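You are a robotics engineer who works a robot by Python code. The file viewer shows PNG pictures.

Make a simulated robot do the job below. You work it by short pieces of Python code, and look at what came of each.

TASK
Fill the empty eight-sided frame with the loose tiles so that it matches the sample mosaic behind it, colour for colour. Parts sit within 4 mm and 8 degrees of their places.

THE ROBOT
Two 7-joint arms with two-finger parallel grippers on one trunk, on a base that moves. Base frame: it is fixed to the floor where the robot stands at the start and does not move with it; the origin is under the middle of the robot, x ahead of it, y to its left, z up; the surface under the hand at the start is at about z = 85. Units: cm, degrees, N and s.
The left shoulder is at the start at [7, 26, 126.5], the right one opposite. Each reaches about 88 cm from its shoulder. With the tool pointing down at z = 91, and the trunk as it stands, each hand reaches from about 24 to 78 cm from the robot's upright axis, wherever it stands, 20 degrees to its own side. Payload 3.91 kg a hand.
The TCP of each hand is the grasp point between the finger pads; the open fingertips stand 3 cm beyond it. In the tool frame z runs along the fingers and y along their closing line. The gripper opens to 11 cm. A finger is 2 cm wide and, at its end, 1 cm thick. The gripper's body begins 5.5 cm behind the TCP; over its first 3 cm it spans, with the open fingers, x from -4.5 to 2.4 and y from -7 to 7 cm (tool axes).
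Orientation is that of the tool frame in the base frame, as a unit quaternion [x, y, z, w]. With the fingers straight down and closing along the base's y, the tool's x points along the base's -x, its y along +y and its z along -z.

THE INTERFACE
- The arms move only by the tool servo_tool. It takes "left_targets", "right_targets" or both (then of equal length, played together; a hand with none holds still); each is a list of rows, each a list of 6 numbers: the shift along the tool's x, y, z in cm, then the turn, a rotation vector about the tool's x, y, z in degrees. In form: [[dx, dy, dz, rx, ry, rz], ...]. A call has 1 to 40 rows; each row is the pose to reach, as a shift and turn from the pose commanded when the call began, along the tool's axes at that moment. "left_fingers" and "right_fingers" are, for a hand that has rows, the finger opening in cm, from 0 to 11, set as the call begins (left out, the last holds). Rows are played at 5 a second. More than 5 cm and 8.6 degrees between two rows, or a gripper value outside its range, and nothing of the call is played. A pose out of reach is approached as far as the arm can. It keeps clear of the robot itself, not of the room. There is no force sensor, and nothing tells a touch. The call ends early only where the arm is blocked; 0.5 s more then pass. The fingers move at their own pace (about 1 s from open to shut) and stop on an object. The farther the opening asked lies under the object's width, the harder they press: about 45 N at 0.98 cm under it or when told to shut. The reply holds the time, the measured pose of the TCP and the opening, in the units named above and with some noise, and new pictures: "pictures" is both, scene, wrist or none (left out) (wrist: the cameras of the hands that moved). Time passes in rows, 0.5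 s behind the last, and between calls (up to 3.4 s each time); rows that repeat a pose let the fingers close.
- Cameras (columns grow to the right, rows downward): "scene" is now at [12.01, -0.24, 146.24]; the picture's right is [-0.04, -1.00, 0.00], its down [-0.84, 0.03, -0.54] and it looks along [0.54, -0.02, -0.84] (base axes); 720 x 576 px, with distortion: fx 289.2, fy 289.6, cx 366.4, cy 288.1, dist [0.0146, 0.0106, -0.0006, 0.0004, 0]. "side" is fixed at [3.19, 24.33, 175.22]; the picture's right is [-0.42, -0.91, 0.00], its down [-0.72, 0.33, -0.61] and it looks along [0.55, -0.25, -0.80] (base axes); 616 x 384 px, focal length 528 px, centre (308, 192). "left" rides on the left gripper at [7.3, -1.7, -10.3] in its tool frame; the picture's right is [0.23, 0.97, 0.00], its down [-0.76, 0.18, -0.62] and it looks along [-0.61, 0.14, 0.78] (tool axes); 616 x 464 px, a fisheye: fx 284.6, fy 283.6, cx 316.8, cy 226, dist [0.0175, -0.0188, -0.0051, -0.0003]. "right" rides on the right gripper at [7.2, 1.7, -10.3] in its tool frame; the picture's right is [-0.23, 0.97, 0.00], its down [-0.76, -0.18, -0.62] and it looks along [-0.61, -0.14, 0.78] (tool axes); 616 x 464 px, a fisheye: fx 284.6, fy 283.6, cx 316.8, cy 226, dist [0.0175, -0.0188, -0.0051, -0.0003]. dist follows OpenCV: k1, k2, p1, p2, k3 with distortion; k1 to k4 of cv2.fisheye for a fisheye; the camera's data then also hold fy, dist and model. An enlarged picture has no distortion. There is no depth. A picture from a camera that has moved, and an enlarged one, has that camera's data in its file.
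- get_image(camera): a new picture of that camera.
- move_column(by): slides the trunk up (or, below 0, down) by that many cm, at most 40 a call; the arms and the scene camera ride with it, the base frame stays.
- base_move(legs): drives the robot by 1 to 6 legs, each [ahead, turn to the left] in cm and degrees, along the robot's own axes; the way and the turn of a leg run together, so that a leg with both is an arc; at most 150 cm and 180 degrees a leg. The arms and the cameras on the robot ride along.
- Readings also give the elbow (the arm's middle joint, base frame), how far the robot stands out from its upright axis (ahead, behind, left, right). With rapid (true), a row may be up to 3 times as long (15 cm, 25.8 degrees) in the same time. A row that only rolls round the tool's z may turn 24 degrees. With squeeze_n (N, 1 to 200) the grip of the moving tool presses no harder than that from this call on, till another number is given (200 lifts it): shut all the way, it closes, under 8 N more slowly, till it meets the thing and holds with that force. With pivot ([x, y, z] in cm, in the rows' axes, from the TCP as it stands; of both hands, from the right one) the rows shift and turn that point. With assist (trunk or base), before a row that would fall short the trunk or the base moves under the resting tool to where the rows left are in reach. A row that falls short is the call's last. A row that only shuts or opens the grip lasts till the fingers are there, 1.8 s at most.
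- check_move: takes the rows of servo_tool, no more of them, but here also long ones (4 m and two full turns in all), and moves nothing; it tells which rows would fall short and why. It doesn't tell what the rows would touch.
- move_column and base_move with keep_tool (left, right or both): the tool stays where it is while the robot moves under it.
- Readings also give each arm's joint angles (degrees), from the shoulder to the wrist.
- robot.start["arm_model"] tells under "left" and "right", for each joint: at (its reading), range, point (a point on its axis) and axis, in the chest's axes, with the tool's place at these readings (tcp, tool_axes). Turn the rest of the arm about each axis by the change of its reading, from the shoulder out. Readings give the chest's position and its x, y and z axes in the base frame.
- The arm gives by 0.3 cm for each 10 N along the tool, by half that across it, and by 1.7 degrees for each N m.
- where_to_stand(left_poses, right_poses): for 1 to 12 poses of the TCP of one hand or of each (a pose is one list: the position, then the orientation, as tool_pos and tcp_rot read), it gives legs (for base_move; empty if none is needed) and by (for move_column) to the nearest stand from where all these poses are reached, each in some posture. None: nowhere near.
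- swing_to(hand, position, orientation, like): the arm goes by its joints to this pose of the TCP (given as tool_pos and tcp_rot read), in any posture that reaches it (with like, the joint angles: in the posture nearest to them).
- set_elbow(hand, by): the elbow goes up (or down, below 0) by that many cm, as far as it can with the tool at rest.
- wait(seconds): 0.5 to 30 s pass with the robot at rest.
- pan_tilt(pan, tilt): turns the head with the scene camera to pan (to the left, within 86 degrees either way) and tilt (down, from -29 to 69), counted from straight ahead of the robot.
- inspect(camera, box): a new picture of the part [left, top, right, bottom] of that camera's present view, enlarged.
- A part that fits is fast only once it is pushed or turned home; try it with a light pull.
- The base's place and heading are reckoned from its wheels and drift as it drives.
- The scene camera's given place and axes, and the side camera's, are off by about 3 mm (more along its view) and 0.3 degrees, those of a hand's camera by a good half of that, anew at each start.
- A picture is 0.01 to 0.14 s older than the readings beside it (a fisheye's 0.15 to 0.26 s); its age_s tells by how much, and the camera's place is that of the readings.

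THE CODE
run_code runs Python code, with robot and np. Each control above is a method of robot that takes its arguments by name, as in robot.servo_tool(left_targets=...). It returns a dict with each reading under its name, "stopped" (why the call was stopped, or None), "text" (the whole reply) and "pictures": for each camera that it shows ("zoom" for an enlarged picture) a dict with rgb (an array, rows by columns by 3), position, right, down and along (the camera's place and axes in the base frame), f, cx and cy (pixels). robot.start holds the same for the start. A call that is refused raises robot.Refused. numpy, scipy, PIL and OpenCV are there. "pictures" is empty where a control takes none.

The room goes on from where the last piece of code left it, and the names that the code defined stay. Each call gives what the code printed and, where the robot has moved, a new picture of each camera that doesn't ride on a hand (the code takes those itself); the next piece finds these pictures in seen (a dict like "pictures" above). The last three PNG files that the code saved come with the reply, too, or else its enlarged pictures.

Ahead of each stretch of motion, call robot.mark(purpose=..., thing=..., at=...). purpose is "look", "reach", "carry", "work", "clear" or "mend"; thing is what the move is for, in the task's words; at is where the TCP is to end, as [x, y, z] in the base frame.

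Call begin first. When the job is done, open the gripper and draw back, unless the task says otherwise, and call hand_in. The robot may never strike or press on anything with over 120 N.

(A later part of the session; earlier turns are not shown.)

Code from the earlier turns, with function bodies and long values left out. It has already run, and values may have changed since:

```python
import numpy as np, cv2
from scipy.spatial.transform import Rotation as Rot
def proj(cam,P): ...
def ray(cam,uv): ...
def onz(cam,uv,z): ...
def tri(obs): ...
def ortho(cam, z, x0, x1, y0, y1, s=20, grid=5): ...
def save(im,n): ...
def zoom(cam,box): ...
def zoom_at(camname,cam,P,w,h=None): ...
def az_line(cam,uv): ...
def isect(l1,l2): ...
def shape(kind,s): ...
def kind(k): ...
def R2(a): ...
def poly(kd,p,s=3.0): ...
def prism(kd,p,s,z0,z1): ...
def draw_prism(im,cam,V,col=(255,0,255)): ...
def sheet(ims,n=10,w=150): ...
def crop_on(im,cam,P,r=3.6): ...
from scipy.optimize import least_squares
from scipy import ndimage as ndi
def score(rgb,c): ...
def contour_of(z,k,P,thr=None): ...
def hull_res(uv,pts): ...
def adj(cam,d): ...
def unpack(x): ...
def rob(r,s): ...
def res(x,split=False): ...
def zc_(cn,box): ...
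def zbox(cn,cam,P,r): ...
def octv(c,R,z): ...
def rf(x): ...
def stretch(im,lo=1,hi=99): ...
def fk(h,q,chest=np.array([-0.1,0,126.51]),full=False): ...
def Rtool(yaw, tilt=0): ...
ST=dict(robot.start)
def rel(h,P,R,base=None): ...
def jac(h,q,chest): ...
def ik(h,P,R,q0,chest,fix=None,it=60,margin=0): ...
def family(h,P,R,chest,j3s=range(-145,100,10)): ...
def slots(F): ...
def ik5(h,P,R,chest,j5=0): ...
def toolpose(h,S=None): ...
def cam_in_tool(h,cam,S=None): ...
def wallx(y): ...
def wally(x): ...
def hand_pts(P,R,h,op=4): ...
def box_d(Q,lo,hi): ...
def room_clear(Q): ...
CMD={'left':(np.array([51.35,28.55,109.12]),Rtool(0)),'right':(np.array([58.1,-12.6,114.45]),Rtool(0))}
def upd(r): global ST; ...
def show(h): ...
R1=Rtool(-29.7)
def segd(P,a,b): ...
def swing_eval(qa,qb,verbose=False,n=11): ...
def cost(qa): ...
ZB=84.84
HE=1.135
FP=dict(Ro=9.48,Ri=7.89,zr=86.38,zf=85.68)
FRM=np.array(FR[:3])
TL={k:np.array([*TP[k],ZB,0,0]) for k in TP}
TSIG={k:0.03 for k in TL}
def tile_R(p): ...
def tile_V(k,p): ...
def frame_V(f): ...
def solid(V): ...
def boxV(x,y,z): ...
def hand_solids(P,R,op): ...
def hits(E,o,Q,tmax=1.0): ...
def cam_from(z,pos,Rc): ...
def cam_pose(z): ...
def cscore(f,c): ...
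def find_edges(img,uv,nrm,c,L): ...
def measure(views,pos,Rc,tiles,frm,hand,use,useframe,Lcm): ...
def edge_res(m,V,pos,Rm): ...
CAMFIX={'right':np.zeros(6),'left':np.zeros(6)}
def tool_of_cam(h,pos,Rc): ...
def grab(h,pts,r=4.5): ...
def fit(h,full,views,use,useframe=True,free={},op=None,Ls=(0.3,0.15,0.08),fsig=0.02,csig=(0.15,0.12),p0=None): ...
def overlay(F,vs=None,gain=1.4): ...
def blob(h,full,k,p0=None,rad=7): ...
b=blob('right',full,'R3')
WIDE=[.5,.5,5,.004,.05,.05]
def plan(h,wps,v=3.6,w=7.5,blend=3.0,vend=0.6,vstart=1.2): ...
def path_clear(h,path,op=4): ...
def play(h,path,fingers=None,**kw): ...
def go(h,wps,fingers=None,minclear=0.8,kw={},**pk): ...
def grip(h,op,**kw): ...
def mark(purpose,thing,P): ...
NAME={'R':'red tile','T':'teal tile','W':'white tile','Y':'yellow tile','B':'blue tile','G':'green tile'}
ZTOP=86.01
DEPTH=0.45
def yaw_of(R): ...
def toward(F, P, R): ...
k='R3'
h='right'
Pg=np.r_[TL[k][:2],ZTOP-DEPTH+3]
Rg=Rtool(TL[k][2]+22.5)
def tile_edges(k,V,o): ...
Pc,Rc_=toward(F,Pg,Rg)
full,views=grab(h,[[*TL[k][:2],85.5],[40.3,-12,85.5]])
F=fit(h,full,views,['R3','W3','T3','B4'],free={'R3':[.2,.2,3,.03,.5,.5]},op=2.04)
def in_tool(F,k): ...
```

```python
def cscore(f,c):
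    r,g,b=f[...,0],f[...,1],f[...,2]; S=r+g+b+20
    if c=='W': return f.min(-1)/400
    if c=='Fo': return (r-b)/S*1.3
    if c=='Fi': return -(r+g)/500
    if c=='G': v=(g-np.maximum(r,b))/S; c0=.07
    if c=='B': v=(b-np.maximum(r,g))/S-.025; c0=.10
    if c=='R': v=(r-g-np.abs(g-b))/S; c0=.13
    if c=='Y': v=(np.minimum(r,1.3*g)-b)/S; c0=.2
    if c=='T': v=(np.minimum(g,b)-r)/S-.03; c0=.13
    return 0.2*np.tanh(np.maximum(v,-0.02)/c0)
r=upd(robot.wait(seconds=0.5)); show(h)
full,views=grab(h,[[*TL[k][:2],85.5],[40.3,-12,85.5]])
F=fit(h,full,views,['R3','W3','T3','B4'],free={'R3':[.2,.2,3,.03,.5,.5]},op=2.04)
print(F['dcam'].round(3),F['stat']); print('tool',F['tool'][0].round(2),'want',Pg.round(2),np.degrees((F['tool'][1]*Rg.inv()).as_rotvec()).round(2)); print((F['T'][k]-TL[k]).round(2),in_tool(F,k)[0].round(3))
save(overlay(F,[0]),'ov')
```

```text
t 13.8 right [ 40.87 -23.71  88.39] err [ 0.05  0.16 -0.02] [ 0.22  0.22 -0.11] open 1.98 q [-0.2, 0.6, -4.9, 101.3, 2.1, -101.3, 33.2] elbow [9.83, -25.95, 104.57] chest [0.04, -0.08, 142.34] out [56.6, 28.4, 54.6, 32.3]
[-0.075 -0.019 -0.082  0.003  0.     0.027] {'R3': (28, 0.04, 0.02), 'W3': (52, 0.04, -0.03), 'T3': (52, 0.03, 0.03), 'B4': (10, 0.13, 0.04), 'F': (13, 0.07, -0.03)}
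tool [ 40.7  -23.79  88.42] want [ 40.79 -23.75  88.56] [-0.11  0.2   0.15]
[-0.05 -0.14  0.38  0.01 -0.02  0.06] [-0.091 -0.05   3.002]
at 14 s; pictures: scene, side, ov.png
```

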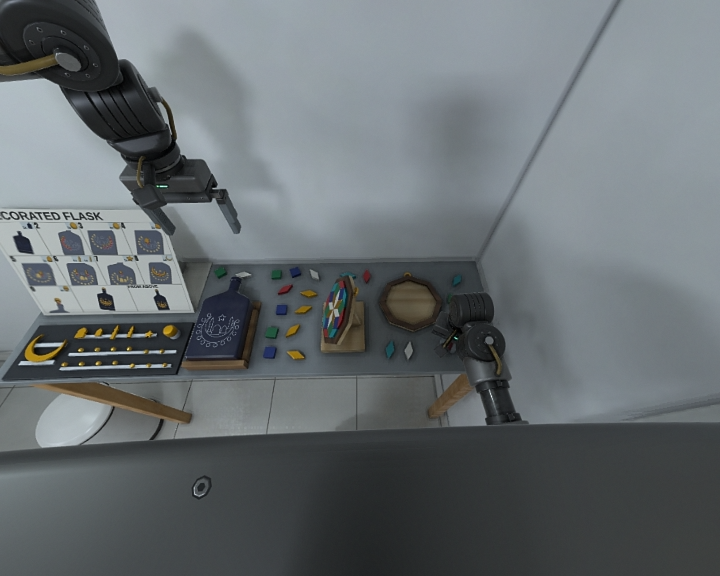

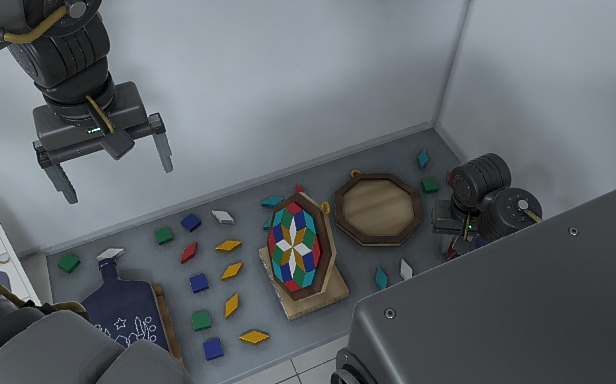

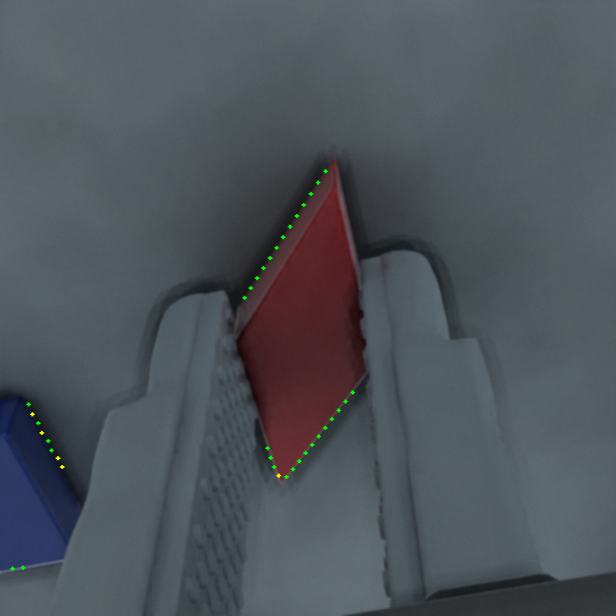

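```python
def pose_of(c,R):
    zz=R.apply([0,0,1]); ax=np.cross([0,0,1],zz); s=np.linalg.norm(ax); rv=ax/max(s,1e-12)*np.arctan2(s,zz[2])
    x=(Rot.from_rotvec(-rv)*R).apply([1,0,0]); return np.array([c[0],c[1],np.degrees(np.arctan2(x[1],x[0])),c[2]-HE/2,*np.degrees(rv[:2])])
HELD={}
def fit(h,full,views,use,useframe=True,free={},op=None,Ls=(0.3,0.15,0.08),fsig=0.02,csig=(0.12,0.1),p0=None,hsig=(0.06,0.03,0.03,0.4,1.0,0.4)):
    pos0,R0=cam_pose(full) if p0 is None else p0
    if p0 is None: pos0=pos0+CAMFIX[h][:3]
    hk=HELD.get(h,[None])[0]; op=op or (ST[h+'_opening'] if hk is None else {'sq':2.91,'rh':2.04}[kind(hk)])
    use=[k for k in use if k!=hk]+([hk] if hk else [])
    x=np.zeros(9+6*len(use)); sig=np.r_[[csig[0]]*3,[csig[1]]*3,fsig,fsig,fsig*6]
    for k in use: s_=TSIG[k]; sig=np.r_[sig,hsig if k==hk else free.get(k,[s_,s_,s_*15,0.004,0.05,0.05])]
    def un(x):
        T=dict(TL); pos=pos0+x[:3]; Rc=Rot.from_rotvec(np.radians(x[3:6]))*R0
        for i,k in enumerate(use):
            d=x[9+6*i:15+6*i]
            if k==hk:
                P,R=tool_of_cam(h,pos,Rc); T[k]=pose_of(P+R.apply(HELD[h][1]+d[:3]),R*Rot.from_rotvec(np.radians(d[3:]))*HELD[h][2])
            else: T[k]=TL[k]+d
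        return pos,Rc,FRM+x[6:9],T
    for it,Lcm in enumerate(Ls):
        pos,Rc,f,T=un(x); M=measure(views,pos,Rc,T,f,hand_solids(*tool_of_cam(h,pos,Rc),op),use,useframe,Lcm); rs=max(Lcm/5,0.012)
        def rf(x,raw=False):
            pos,Rc,f,T=un(x); Rm=Rc.as_matrix(); VV={k:tile_V(k,T[k]) for k in use}; VV['F']=frame_V(f)
            o=[edge_res(m,VV[m['k']],pos,Rm) for m in M]
            if raw: return o
            return np.r_[rob(np.concatenate(o),rs)/0.025,x/sig]
        s=least_squares(rf,x,x_scale=sig,max_nfev=12); x=s.x
    pos,Rc,f,T=un(x); cov=np.linalg.inv(s.jac.T@s.jac); sd=np.sqrt(np.diag(cov)); o=rf(x,True)
    stat={}
    for k in list(use)+['F']:
        rr=[r for m,r in zip(M,o) if m['k']==k]
        if rr: rr=np.concatenate(rr); stat[k]=(len(rr),round(float(np.median(np.abs(rr)))*10,2),round(float(np.median(rr))*10,2))
    return dict(h=h,pos=pos,Rc=Rc,F=f,T=T,M=M,res=o,stat=stat,dcam=x[:6],sd={k:sd[9+6*i:15+6*i] for i,k in enumerate(use)},views=views,use=use,tool=tool_of_cam(h,pos,Rc),full=full,dheld=x[-6:] if hk else None)
def wrap(a,m=180): return (a+m/2)%m-m/2
def place_pose(h,tgt,z0,yaw_near,tilt=0):
    # tool pose that puts the held tile at tgt (x,y,theta) with its bottom at z0
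    k,c,Rr=HELD[h]; th0=pose_of(c,Rtool(0,tilt)*Rr)[2]; m=90 if kind(k)=='sq' else 180
    yaw=yaw_near+wrap(tgt[2]-th0-yaw_near,m); R=Rtool(yaw,tilt)
    return np.array([tgt[0],tgt[1],z0+HE/2])-R.apply(c),R
def settle(path,n=2): return path+[path[-1]]*n
def go(h,wps,fingers=None,minclear=0.8,kw={},hold=0,**pk):
    path=settle(plan(h,wps,**pk),hold); c=path_clear(h,path,fingers or ST[h+'_opening'])
    assert min(c.values())>=minclear,c
    if len(path)<=40:
        ck=robot.check_move(**{h+'_targets':[[float(v) for v in rel(h,p,R,CMD[h])] for p,R in path]})
        assert 'every row is in reach' in ck['text'],ck['text']
    return play(h,path,fingers,**kw)
HELD[h]=(k,*in_tool(F,k)); print(HELD[h][1],pose_of(HELD[h][1],Rtool(0)*HELD[h][2]).round(2))
ZF=FP['zf']+0.03
tgt=slots(FRM)['o5'][0]; Ph,Rh=place_pose(h,tgt,FP['zr']+0.35,-25); print(tgt,Ph,yaw_of(Rh))
mark('carry',NAME[k[0]],Ph); P0,R0=CMD[h]
go(h,[(P0+[0,0,3.8],R0),(np.r_[Ph[:2],P0[2]+3.8],Rh),(Ph,Rh)],v=2.5,blend=1.8,hold=1); show(h)
full,views=grab(h,[[*tgt[:2],86.5],[50,-13,86],[55,-23,86],[44,-14,86]],r=5)
F=fit(h,full,views,['W3','T3','G4','W4'],fsig=0.06)
print(F['dcam'].round(3),F['stat'],'frame',(F['F']-FRM).round(3),'held',F['dheld'].round(2)); print('tool',F['tool'][0].round(2),'cmd',Ph.round(2),np.degrees((F['tool'][1]*Rh.inv()).as_rotvec()).round(2)); print(F['T'][k].round(2),slots(F['F'])['o5'][0].round(2))
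save(overlay(F,[0,1,2]),'ov')
```

```text
[-0.09053928 -0.05047523  3.0019769 ] [ -0.09  -0.05 -22.28   2.43   0.14  -0.07]
[ 50.58619246 -19.88182934 313.91089747] [ 50.52373835 -19.79909727  90.2994769 ] -23.811528939572046
t 15.8 right [ 50.55 -19.79  90.32] err [0.03 0.01 0.02] [-0.18  0.27 -0.09] open 1.98 q [15.4, -2.0, -8.2, 85.1, 0.6, -100.9, 31.8] elbow [20.09, -23.84, 106.71] chest [0.03, -0.1, 142.34] out [56.5, 28.4, 54.5, 32.3]
[-0.21  -0.059  0.586  0.112 -0.209 -0.121] {'W3': (9, 0.07, 0.02), 'R3': (15, 0.03, -0.01), 'F': (100, 0.15, 0.05)} frame [0.041 0.146 0.359] held [ 0.02 -0.01  0.    0.01 -0.11 -0.03]
tool [ 50.42 -19.75  90.94] cmd [ 50.52 -19.8   90.3 ] [-0.02  0.19 -0.15]
[ 50.45 -19.84 -46.21  87.37   0.03  -0.03] [ 50.66 -19.77 314.27]
at 16 s; pictures: scene, side, ov.png
```

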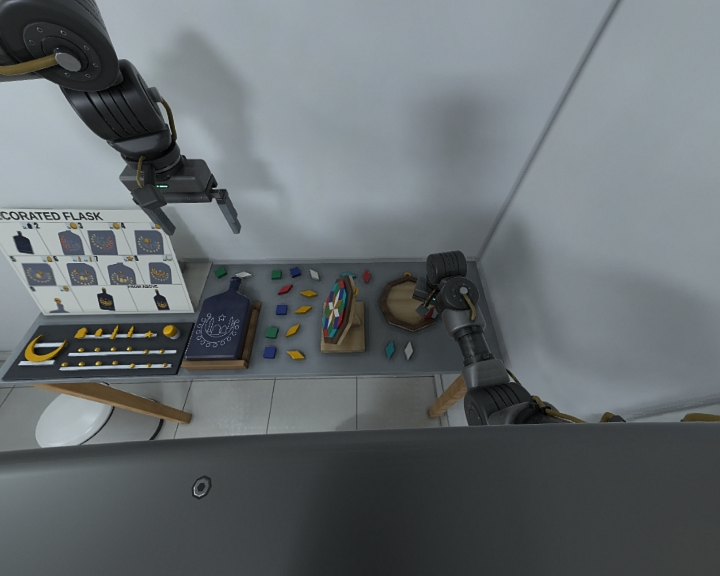

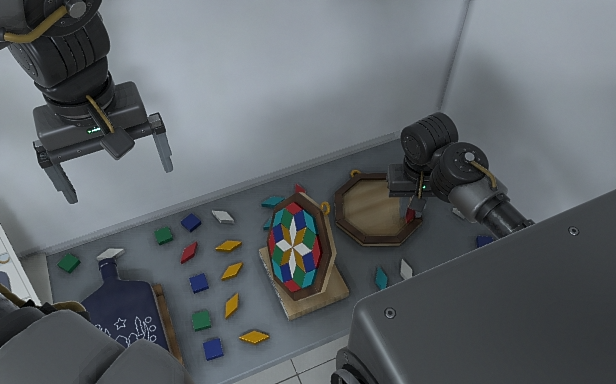

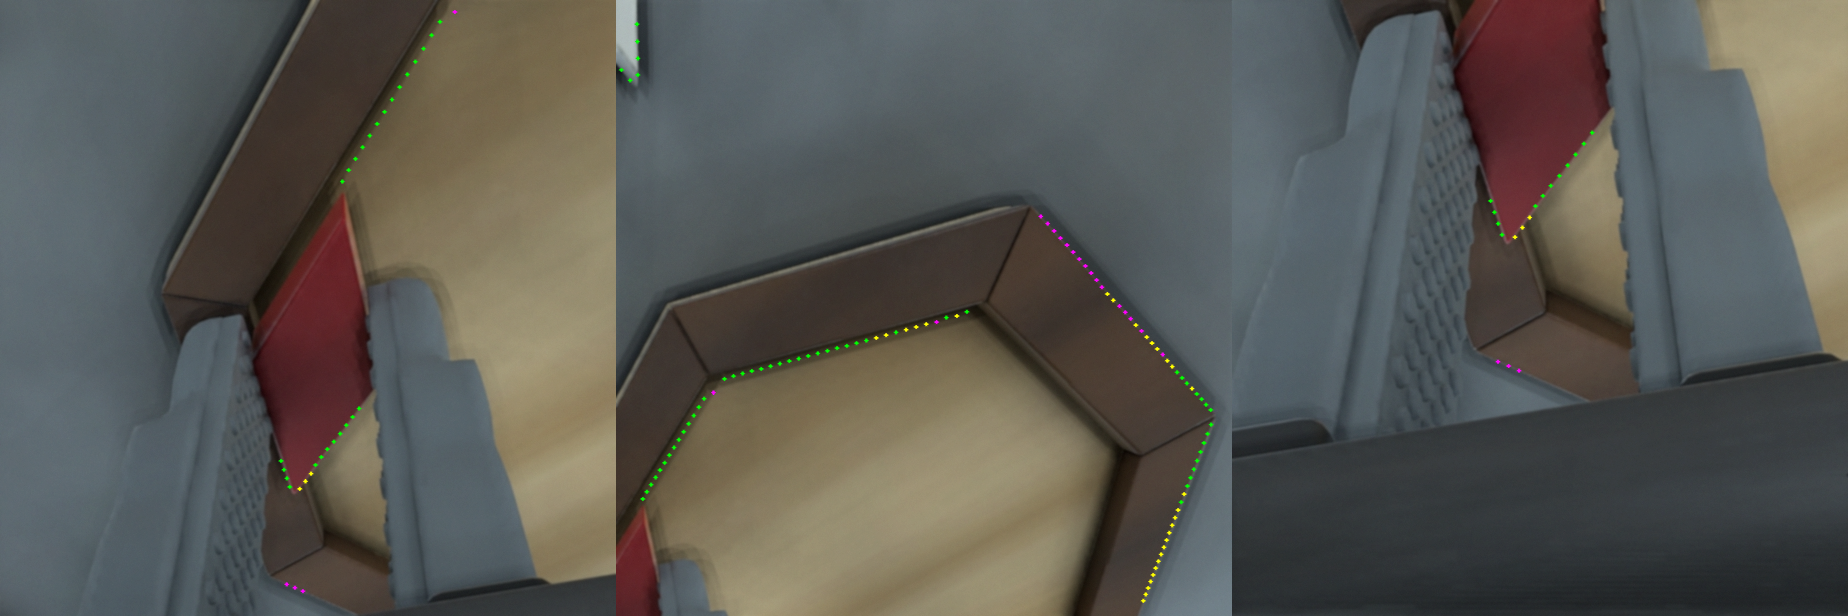

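```python
pos,Rc=cam_pose(full); pos=pos+[-0.08,-0.03,-0.07]
z=views[1]; cam=cam_from(z,pos,Rc); FV=frame_V(FRM)
im=np.clip(z['rgb']*2.0,0,255).astype(np.uint8); im=cv2.resize(im,None,fx=2,fy=2,interpolation=cv2.INTER_CUBIC)
for i in range(8):
    j=(i+1)%8
    for a,b in[(i,j),(8+i,8+j),(i,8+i)]:
        for t in np.linspace(0,1,7):
            p=proj(cam,FV[a]+t*(FV[b]-FV[a]))*2+.5
            if abs(p).max()<3000: cv2.circle(im,tuple((p*16).astype(int)),24,(0,255,0),-1,cv2.LINE_AA,4)
save(im[350:1232],'ov')
for (a,b) in[(8+3,8+4),(8+2,8+3),(2,3),(3,4),(4,12)]:
    Q=FV[a]+np.linspace(.2,.8,40)[:,None]*(FV[b]-FV[a]); nn=np.cross(FV[b]-FV[a],[0,0,1]); nn/=np.linalg.norm(nn)
    print(a,b)
    for d in np.arange(-.2,.201,.02):
        uv=proj(cam,Q+nn*d).astype(np.float32); c=cv2.remap(z['img'],uv[None,:,0],uv[None,:,1],cv2.INTER_LINEAR)[0].mean(0); print('%.2f:%d,%d,%d'%(d,*c),end=' ')
    print()
```

```text
11 12
-0.20:77,68,50 -0.18:76,67,50 -0.16:75,66,49 -0.14:75,66,49 -0.12:73,65,48 -0.10:71,62,46 -0.08:66,58,43 -0.06:61,54,39 -0.04:57,50,36 -0.02:56,49,36 -0.00:55,49,35 0.02:55,48,35 0.04:52,46,33 0.06:47,41,29 0.08:42,37,26 0.10:40,35,25 0.12:37,32,23 0.14:32,28,19 0.16:28,24,17 0.18:30,26,20 0.20:36,33,28 
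10 11
-0.20:33,29,22 -0.18:32,28,21 -0.16:33,29,22 -0.14:37,33,25 -0.12:41,37,29 -0.10:45,40,32 -0.08:49,44,36 -0.06:52,47,39 -0.04:51,46,39 -0.02:46,39,32 -0.00:42,34,27 0.02:44,35,28 0.04:48,39,32 0.06:50,41,34 0.08:51,42,35 0.10:51,42,35 0.12:51,42,35 0.14:51,42,35 0.16:51,42,35 0.18:51,42,35 0.20:51,42,36 
2 3
-0.20:51,43,36 -0.18:51,42,36 -0.16:51,42,35 -0.14:50,42,35 -0.12:50,41,35 -0.10:52,45,39 -0.08:52,48,45 -0.06:45,46,46 -0.04:41,45,46 -0.02:41,45,47 -0.00:41,45,48 0.02:41,46,48 0.04:41,46,48 0.06:42,47,49 0.08:45,50,52 0.10:49,54,57 0.12:51,57,59 0.14:52,58,60 0.16:54,60,63 0.18:56,62,65 0.20:57,62,65 
3 4
-0.20:43,37,33 -0.18:43,37,33 -0.16:43,37,33 -0.14:43,37,33 -0.12:44,37,33 -0.10:44,37,33 -0.08:44,37,33 -0.06:44,37,33 -0.04:44,37,33 -0.02:44,37,33 -0.00:44,37,33 0.02:44,37,33 0.04:44,38,33 0.06:45,38,33 0.08:45,38,33 0.10:47,40,35 0.12:48,42,38 0.14:48,43,40 0.16:52,49,46 0.18:60,59,55 0.20:73,72,66 
4 12
-0.20:47,40,35 -0.18:47,40,35 -0.16:47,40,35 -0.14:46,39,34 -0.12:45,38,33 -0.10:41,35,30 -0.08:35,29,25 -0.06:29,24,20 -0.04:27,22,19 -0.02:29,24,21 -0.00:34,28,25 0.02:39,33,29 0.04:43,36,32 0.06:44,37,33 0.08:45,38,34 0.10:45,38,34 0.12:45,38,34 0.14:45,38,34 0.16:45,38,34 0.18:45,38,35 0.20:45,38,35
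at 16 s; pictures: ov.png
```

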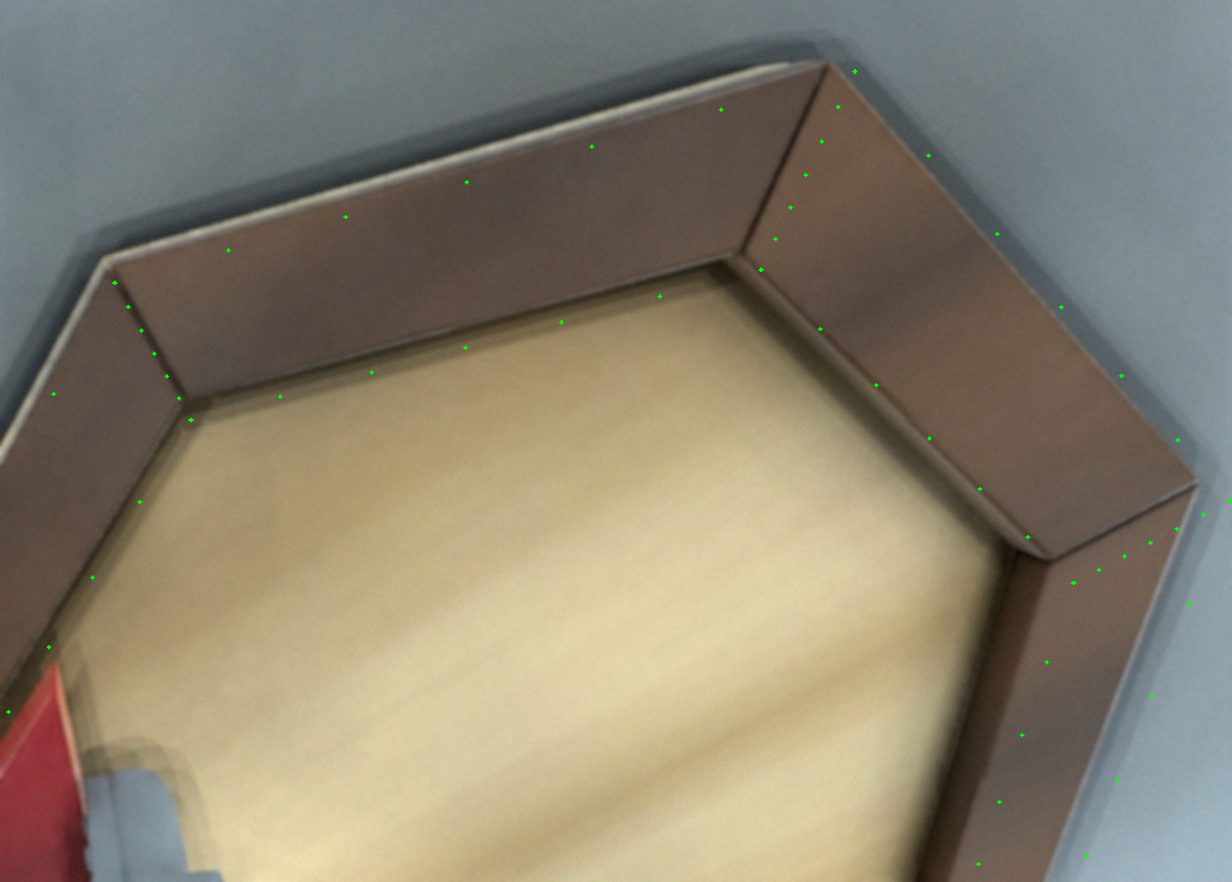

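```python
_fe=find_edges
def find_edges(img,uv,nrm,c,L):
    if c not in('Fm','Fi'): return _fe(img,uv,nrm,c,L)
    s=np.arange(-L-5,L+5.01,0.5); tg=np.c_[-nrm[:,1],nrm[:,0]]; prof=0
    for w in(-4.5,-3,-1.5,0,1.5,3,4.5):
        g=((uv+tg*w)[:,None]+s[None,:,None]*nrm[:,None]).astype(np.float32)
        prof=prof+cv2.remap(img,g[...,0],g[...,1],cv2.INTER_LINEAR,borderMode=cv2.BORDER_REPLICATE)/7
    if c=='Fm': gr=ndi.gaussian_filter1d(np.log(prof.sum(-1)+20),3.2,axis=1,order=2)*10; thr=0.012
    else:
        sc=(prof[...,0]-2*prof[...,1]+prof[...,2])/(prof.sum(-1)+20); gr=-ndi.gaussian_filter1d(sc,3,axis=1,order=1)*2; thr=0.003
    gw=gr*np.exp(-0.5*(s/(L*1.2))**2); gw[:,:9]=0; gw[:,-9:]=0; i=gw.argmax(1); n=np.arange(len(uv)); st=gr[n,i]
    g2=gr*(np.abs(np.arange(len(s))[None]-i[:,None])<=4); g2=np.maximum(g2-0.6*g2.max(1,keepdims=True),0); off=(g2*s).sum(1)/np.maximum(g2.sum(1),1e-9)
    return uv+off[:,None]*nrm,(st>thr)&(g2.sum(1)>0)
USE_FI=False
def measure(views,pos,Rc,tiles,frm,hand,use,useframe,Lcm):
    sol={k:solid(tile_V(k,p)) for k,p in tiles.items() if np.hypot(*(p[:2]-pos[:2]))<35}
    FV=frame_V(frm); rim=[]
    for i in range(8):
        j=(i+1)%8; top=FV[[i,j,8+i,8+j]]; rim.append(solid(np.r_[top,top*[1,1,0]+[0,0,84.8]]))
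    M=[]
    objs=[(k,tile_V(k,tiles[k])) for k in use]+([('F',FV)] if useframe else [])
    for k,V in objs:
        if k=='F':
            E=[]
            for i in range(8):
                j=(i+1)%8; m=(V[i]+V[j])/2; nn=np.r_[m[:2]-frm[:2],0]; nn/=np.linalg.norm(nn)
                if nn@(pos-m)<0: E.append((i,j,'Fo',-nn))
                if USE_FI and nn@(pos-(V[8+i]+V[8+j])/2)>0: E.append((8+i,8+j,'Fi',nn))
                E.append((i,8+i,'Fm',np.cross(V[i]-V[8+i],[0,0,1])))
        else: E=[(a,b,k[0],None) for a,b in tile_edges(k,V,pos)]
        for a,b,c,inw in E:
            ln=np.linalg.norm(V[a]-V[b]); t=np.linspace(.22/ln,1-.22/ln,max(2,int(ln/{'Fm':.12,'Fo':.4,'Fi':.4}.get(c,.2)))); Q=V[a]+t[:,None]*(V[b]-V[a])
            ctr=(V[:4].mean(0) if c=='W' else V.mean(0)) if inw is None else (V[a]+V[b])/2+inw
            side=np.cross(V[b]-V[a],V[a]-pos); side/=np.linalg.norm(side); side*=-np.sign(side@(ctr-V[a])); tg=(V[b]-V[a])/ln
            vis=np.ones(len(Q),bool)
            for kk,E_ in sol.items():
                if kk==k or np.hypot(*(tiles[kk][:2]-Q.mean(0)[:2]))>9: continue
                for e in(0,0.07): vis&=~hits(E_,pos,Q+side*e,0.999)
                if c=='Fm': vis&=~hits(E_,pos,Q-side*.12,9)
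                if kk[0]==k[0] or c in('Fi','Fm','Fo'): vis&=~hits(E_,pos,Q+side*.12,9)
            if k!='F':
                for E_ in rim:
                    for e in(0,0.07): vis&=~hits(E_,pos,Q+side*e,0.999)
            for E_ in hand:
                for dv in(0*tg,side*.14,-side*.1,tg*.1,-tg*.1): vis&=~hits(E_,pos,Q+dv,1.0)
            if not vis.any(): continue
            Q=Q[vis]; done=np.zeros(len(Q),bool)
            for z in views:
                cam=cam_from(z,pos,Rc); uv=proj(cam,Q); du=proj(cam,Q+side*.02)-uv; tt=proj(cam,Q+tg*.02)-uv; tt/=np.linalg.norm(tt,axis=1,keepdims=True)
                nr=np.c_[-tt[:,1],tt[:,0]]; sg=(nr*du).sum(1); nr*=np.sign(sg)[:,None]; ppc=np.abs(sg).mean()/.02; L=int(np.clip(round(Lcm*ppc),4,40)); H,W=z['rgb'].shape[:2]
                m=(uv[:,0]>L+6)&(uv[:,1]>L+6)&(uv[:,0]<W-L-6)&(uv[:,1]<H-L-6)&~done&((Q-pos)@cam['along']>1)
                if not m.any(): continue
                e,ok=find_edges(z['img'],uv[m],nr[m],c,L); done|=m
                if ok.any():
                    dcam=Rc.inv().apply(ray(cam,e[ok])); M.append(dict(k=k,a=a,b=b,c=c,d=dcam,dist=np.linalg.norm(Q[m][ok]-pos,axis=1),sg=np.sign(side@np.cross(V[b]-V[a],V[a]-pos))))
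    return M
CAMFIX['right'][:3]=[-0.07,-0.03,-0.06]
_,v2=grab(h,[[40.5,-12,85.5],[47,-31,85.5]],r=5); views=views[:3]+v2
F=fit(h,full,views,['W3','T3','G4','W4'],fsig=0.3,csig=(0.3,0.1),Ls=(0.4,0.2,0.1,0.08))
print(F['dcam'].round(3),F['stat'],'frame',(F['F']-FRM).round(3),'held',F['dheld'].round(2)); print('tool',F['tool'][0].round(2),'cmd',Ph.round(2),np.degrees((F['tool'][1]*Rh.inv()).as_rotvec()).round(2)); print(F['T'][k].round(2),slots(F['F'])['o5'][0].round(2))
for m,r in zip(F['M'],F['res']):
    if m['k']=='F': print(m['c'],m['a'],m['b'],len(r),np.median(r).round(3),r.std().round(3))
save(overlay(F,[0,1,3]),'ov')
```

```text
[ 0.107 -0.137  0.461  0.043 -0.001 -0.054] {'W3': (4, 0.05, -0.04), 'W4': (56, 0.06, 0.06), 'R3': (16, 0.04, -0.0), 'F': (98, 0.06, 0.01)} frame [ 0.015 -0.101 -0.145] held [ 0.02 -0.01  0.    0.   -0.1  -0.03]
tool [ 50.63 -19.87  90.74] cmd [ 50.52 -19.8   90.3 ] [-0.09  0.4  -0.09]
[ 50.65 -19.95 -46.15  87.17  -0.03   0.19] [ 50.59 -19.97 313.77]
Fo 1 2 13 -0.029 0.002
Fo 2 3 18 0.007 0.006
Fm 2 10 13 -0.008 0.005
Fm 3 11 13 0.003 0.001
Fm 4 12 13 0.003 0.006
Fo 5 6 2 0.002 0.004
Fm 5 13 11 -0.005 0.001
Fo 6 7 2 -0.05 0.009
Fm 6 14 13 0.005 0.001
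at 16 s; pictures: ov.png
```

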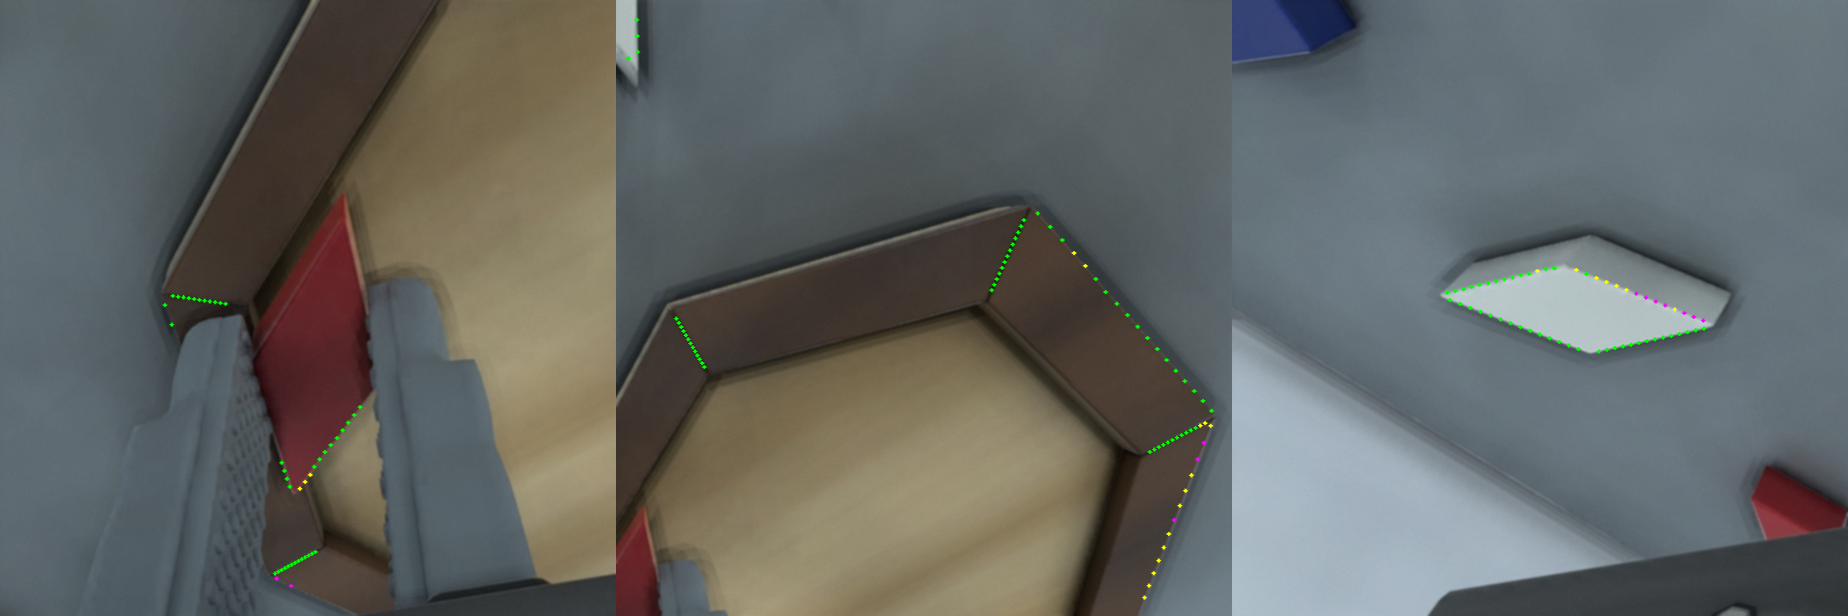

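```python
print(full['age_s'],full['position'])
r=upd(robot.wait(seconds=0.5)); show(h)
full,views=grab(h,[[*tgt[:2],86.5],[50,-13,86],[55,-23,86],[47,-31,85.5]],r=5); print(full['age_s'],full['position'])
F=fit(h,full,views,['W3','T3','G4','W4'],fsig=0.1,csig=(0.15,0.1),Ls=(0.3,0.15,0.08))
print(F['dcam'].round(3),F['stat'],'frame',(F['F']-FRM).round(3),'held',F['dheld'].round(2)); print('tool',F['tool'][0].round(2),'cmd',Ph.round(2),np.degrees((F['tool'][1]*Rh.inv()).as_rotvec()).round(2)); print(F['T'][k].round(2),slots(F['F'])['o5'][0].round(2))
for m,r in zip(F['M'],F['res']):
    if m['k']=='F': print(m['c'],m['a'],m['b'],len(r),np.median(r).round(3),r.std().round(3))
CMD_save=CMD[h]; CMD[h]=(P0,R0); print(len(plan(h,[(P0+[0,0,3.8],R0),(np.r_[Ph[:2],P0[2]+3.8],Rh),(Ph,Rh)],v=2.5,blend=1.8)),[p.round(2) for p,_ in plan(h,[(P0+[0,0,3.8],R0),(np.r_[Ph[:2],P0[2]+3.8],Rh),(Ph,Rh)],v=2.5,blend=1.8)]); CMD[h]=CMD_save
```

```text
0.189 [ 44.74 -15.16 100.6 ]
t 16.3 right [ 50.56 -19.78  90.34] err [0.04 0.02 0.04] [-0.06  0.25 -0.2 ] open 1.98 q [15.3, -2.0, -8.2, 85.2, 0.6, -100.9, 31.8] elbow [20.09, -23.84, 106.71] chest [0.04, -0.08, 142.34] out [56.6, 28.4, 54.6, 32.3]
0.198 [ 44.73 -15.15 100.61]
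[ 0.023 -0.1    0.048  0.038 -0.02  -0.038] {'W3': (4, 0.04, -0.04), 'W4': (56, 0.06, 0.06), 'R3': (16, 0.04, -0.01), 'F': (87, 0.04, 0.01)} frame [ 0.011 -0.072 -0.09 ] held [ 0.02 -0.01  0.    0.01 -0.11 -0.03]
tool [ 50.56 -19.82  90.35] cmd [ 50.52 -19.8   90.3 ] [-0.07  0.27 -0.1 ]
[ 50.58 -19.9  -46.16  86.78  -0.02   0.05] [ 50.59 -19.95 313.82]
Fo 1 2 12 -0.029 0.002
Fo 2 3 17 0.006 0.007
Fm 2 10 13 -0.005 0.004
Fm 3 11 13 0.002 0.002
Fm 4 12 13 0.003 0.006
Fo 5 6 2 -0.013 0.018
Fm 5 13 4 -0.005 0.001
Fm 6 14 13 0.003 0.001
8 [array([ 40.82, -23.87,  89.94]), array([ 41.45, -23.6 ,  91.94]), array([ 43.54, -22.73,  92.21]), array([ 45.66, -21.84,  92.21]), array([ 47.79, -20.95,  92.21]), array([ 49.67, -20.16,  92.12]), array([ 50.52, -19.8 ,  91.15]), array([ 50.52, -19.8 ,  90.3 ])]
at 16 s; pictures: scene, side, 165_zoom.png, 166_zoom.png, 167_zoom.png
```

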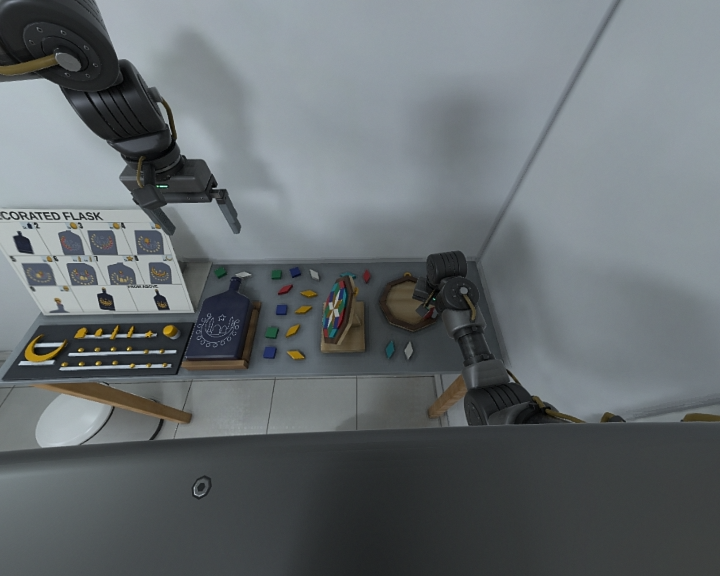

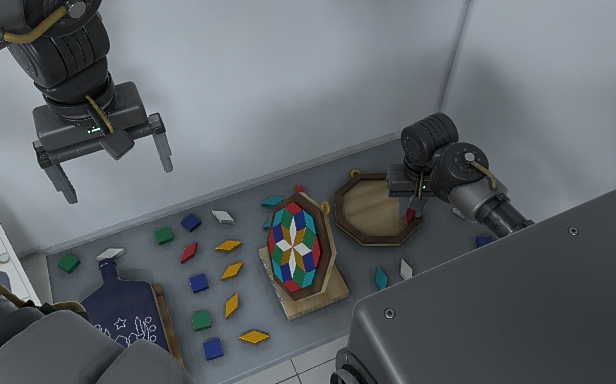

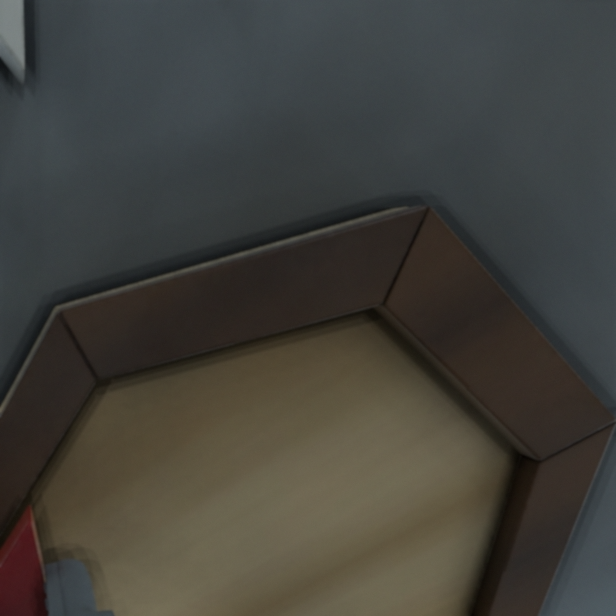

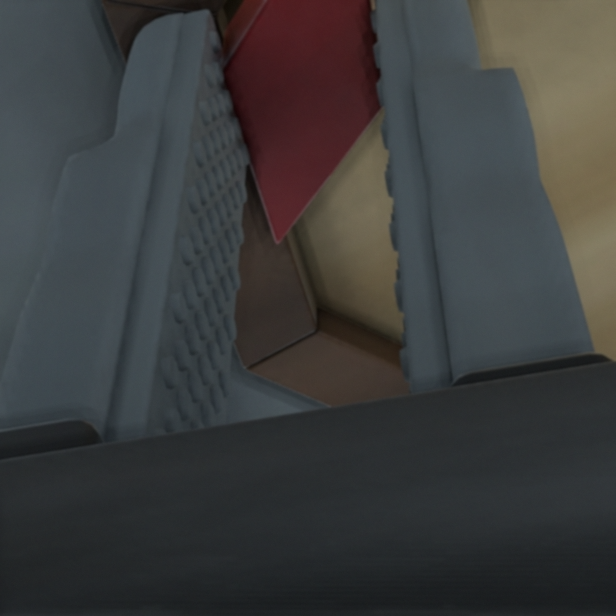

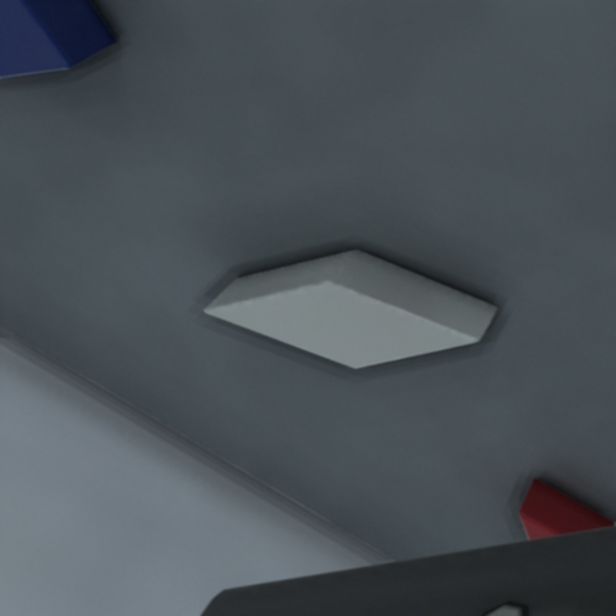

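```python
USE_FI=True
M=measure(views,F['pos'],F['Rc'],F['T'],F['F'],hand_solids(*F['tool'],2.04),[],True,0.12)
for m in M:
    if m['c']=='Fi': r=edge_res(m,frame_V(F['F']),F['pos'],F['Rc'].as_matrix()); print(m['a'],m['b'],len(r),np.median(r).round(3),r.std().round(3))
USE_FI=False
def wire(F,z,gain=1.8,scale=1,tiles=None,extra=[]):
    cam=cam_from(z,F['pos'],F['Rc']); im=np.clip(z['rgb']*gain,0,255).astype(np.uint8)
    if scale!=1: im=cv2.resize(im,None,fx=scale,fy=scale,interpolation=cv2.INTER_CUBIC)
    def dots(A,B,col,n=9):
        for p in (proj(cam,A+np.linspace(0,1,n)[:,None]*(B-A))+.5)*scale-.5:
            if abs(p).max()<3000: cv2.circle(im,tuple((p*16).astype(int)),18,col,-1,cv2.LINE_AA,4)
    FV=frame_V(F['F'])
    for i in range(8):
        j=(i+1)%8
        for a,b in[(i,j),(8+i,8+j)]: dots(FV[a],FV[b],(0,255,0),13)
        dots(FV[16+i],FV[16+j],(0,200,255),13)
    for k in (tiles or F['use']):
        V=tile_V(k,F['T'][k])
        for i in range(4): dots(V[i],V[(i+1)%4],(255,255,0))
    for V in extra:
        for i in range(4): dots(V[i],V[(i+1)%4],(255,0,255))
    return im
save(np.hstack([wire(F,views[1],scale=1.6),wire(F,views[0],scale=1.6)]),'ov')
```

```text
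11 12 15 -0.014 0.008
12 13 14 -0.017 0.012
12 13 1 -0.007 0.0
at 16 s; pictures: ov.png
```

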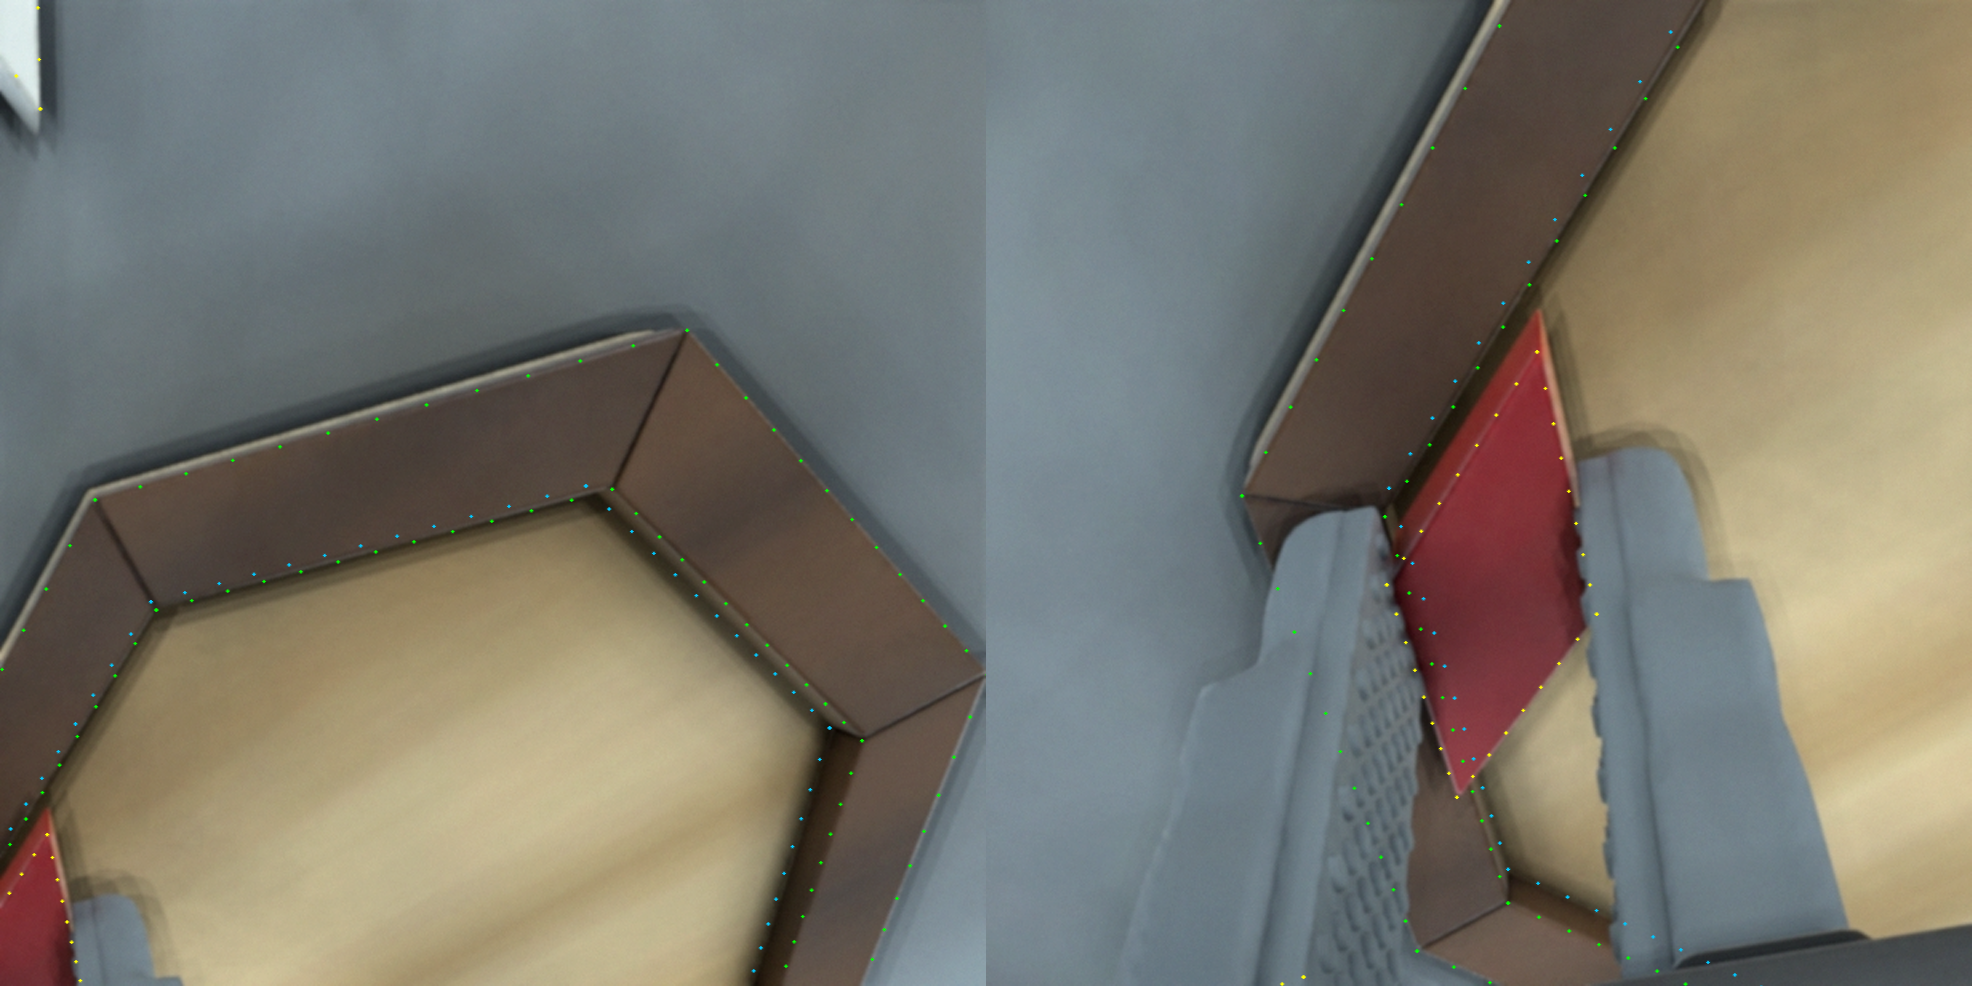

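```python
FP['Ri']=7.90; FRM=F['F'].copy(); TL['W4']=F['T']['W4']
def held_corr(F,tgt,z0):
    # commanded pose that brings the held tile from its measured pose to tgt
    h=F['h']; k=HELD[h][0]; p=F['T'][k]; dth=wrap(tgt[2]-p[2],90 if kind(k)=='sq' else 180)
    Rz=Rot.from_euler('z',dth,degrees=True); P,R=CMD[h]; arm=F['tool'][0]-[p[0],p[1],p[3]]
    return P+np.array([tgt[0]-p[0],tgt[1]-p[1],z0-p[3]])+(Rz.apply(arm)-arm),Rz*R
def lower(h,P,R,fr=(0.2,0.55,0.85,0.97,1,1,1)):
    P0,R0=CMD[h]; return play(h,[(np.r_[P[:2],P0[2]+(P[2]-P0[2])*f],R) for f in fr])
def outward(p,d,f=None):
    f=FRM if f is None else f; v=p[:2]-f[:2]; return np.r_[p[:2]+d*v/np.linalg.norm(v),p[2]]
def report(F,tgt=None):
    h=F['h']; print('dcam',F['dcam'].round(2),F['stat'],'frame',(F['F']-FRM).round(3))
    print(' tool-cmd',(F['tool'][0]-CMD[h][0]).round(3),np.degrees((F['tool'][1]*CMD[h][1].inv()).as_rotvec()).round(2),'tip z %.2f'%(F['tool'][0][2]-3))
    if h in HELD:
        k=HELD[h][0]; p=F['T'][k]; print(' held',k,p.round(2),'dheld',F['dheld'].round(2))
        if tgt is not None: print(' err',(p[:2]-tgt[:2]).round(3),round(wrap(p[2]-tgt[2],90 if kind(k)=='sq' else 180),2))
tgt=outward(slots(FRM)['o5'][0],0.02)
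Pl,Rl=held_corr(F,tgt,85.96); mark('carry',NAME[k[0]],Pl)
lower(h,Pl,Rl); show(h)
full,views=grab(h,[[*tgt[:2],86.5],[50,-13,86],[55,-23,86]],r=5)
F=fit(h,full,views,['W4']); report(F,tgt)
save(wire(F,views[0],scale=1.3),'ov')
```

```text
t 17.9 right [ 50.58 -19.86  89.62] err [ 0.06 -0.    0.14] [-0.18  0.27 -0.18] open 1.98 q [15.2, -2.0, -8.4, 83.9, 0.7, -99.5, 31.8] elbow [19.84, -24.41, 106.94] chest [-0.01, -0.07, 142.34] out [56.5, 28.4, 54.6, 32.3]
dcam [ 0.11  0.03 -0.01 -0.02 -0.01  0.03] {'R3': (16, 0.05, -0.01), 'F': (72, 0.06, -0.01)} frame [-0.003 -0.001 -0.033]
 tool-cmd [-0.003  0.07   0.082] [-0.15  0.05 -0.01] tip z 86.56
 held R3 [ 50.54 -19.87 -46.05  85.99  -0.13  -0.22] dheld [ 0.03 -0.01  0.    0.02 -0.17 -0.07]
 err [-0.031  0.086] 0.13
at 18 s; pictures: scene, side, ov.png
```

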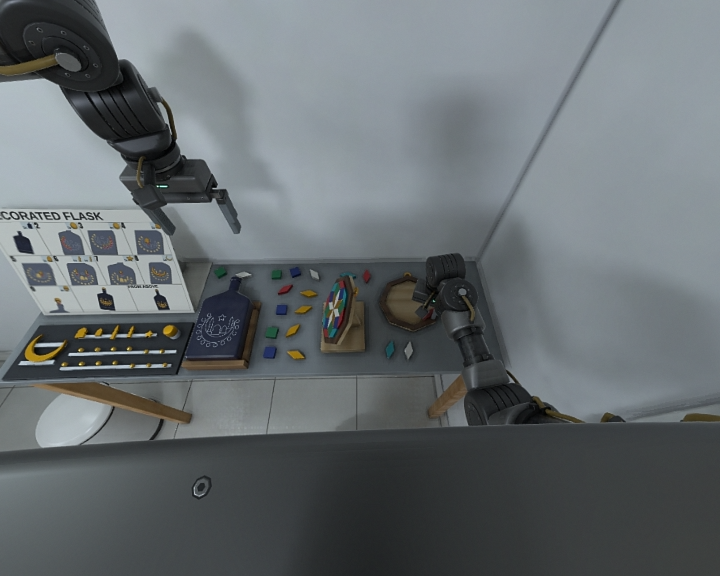

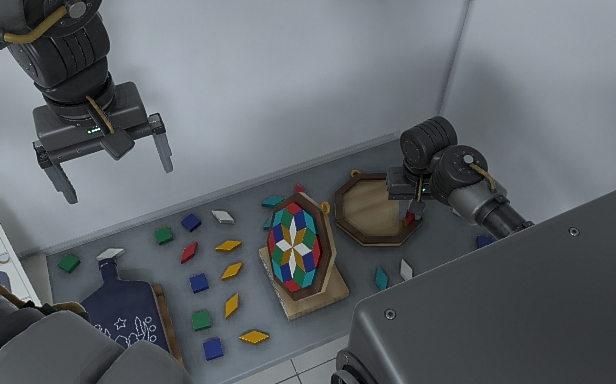

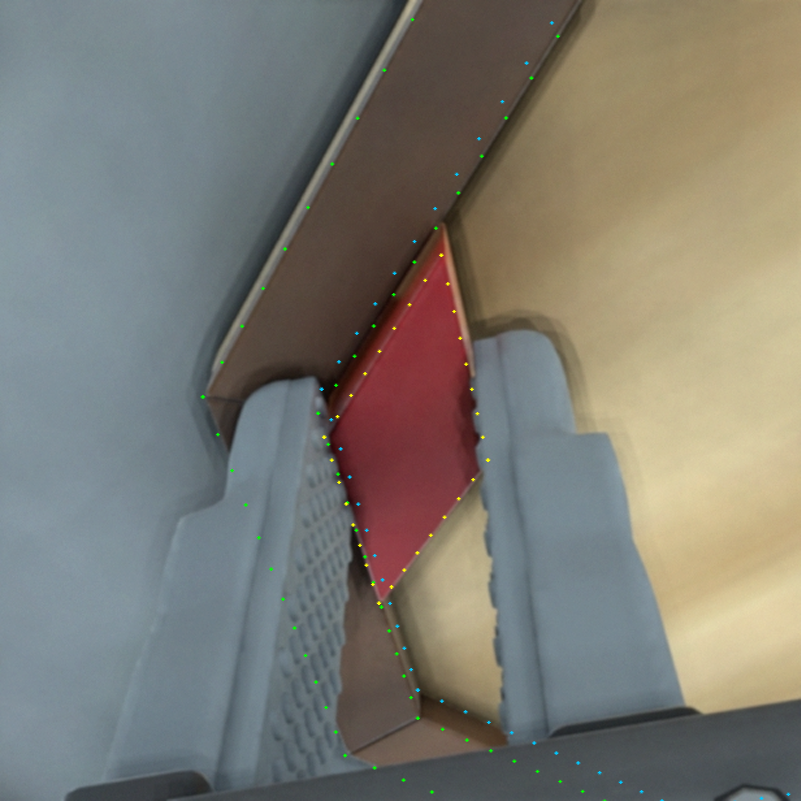

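```python
def nudge(h,P,R,n=3): return play(h,[(P,R)]*n)
Pl,Rl=held_corr(F,tgt,85.96); print((Pl-CMD[h][0]).round(3))
nudge(h,Pl,Rl); show(h)
full,views=grab(h,[[*tgt[:2],86.5],[50,-13,86],[55,-23,86]],r=5)
F=fit(h,full,views,['W4']); report(F,tgt)
save(np.zeros((8,8,3),np.uint8),'n')
```

```text
[ 0.031 -0.085 -0.028]
t 18.5 right [ 50.57 -19.89  89.62] err [0.02 0.05 0.17] [-0.22  0.05  0.06] open 1.97 q [15.2, -2.0, -8.2, 83.9, 0.7, -99.4, 31.7] elbow [19.84, -24.41, 106.94] chest [-0.05, 0.07, 142.3] out [56.5, 28.4, 54.6, 32.3]
dcam [ 0.12  0.03 -0.01 -0.02 -0.02  0.03] {'R3': (16, 0.06, -0.01), 'F': (72, 0.06, -0.01)} frame [-0.003 -0.001 -0.032]
 tool-cmd [-0.034  0.128  0.113] [-0.11  0.02  0.14] tip z 86.56
 held R3 [ 50.55 -19.9  -46.04  85.99  -0.09  -0.25] dheld [ 0.03 -0.01  0.    0.01 -0.16 -0.06]
 err [-0.03  0.06] 0.14
at 19 s; pictures: scene, side, n.png
```

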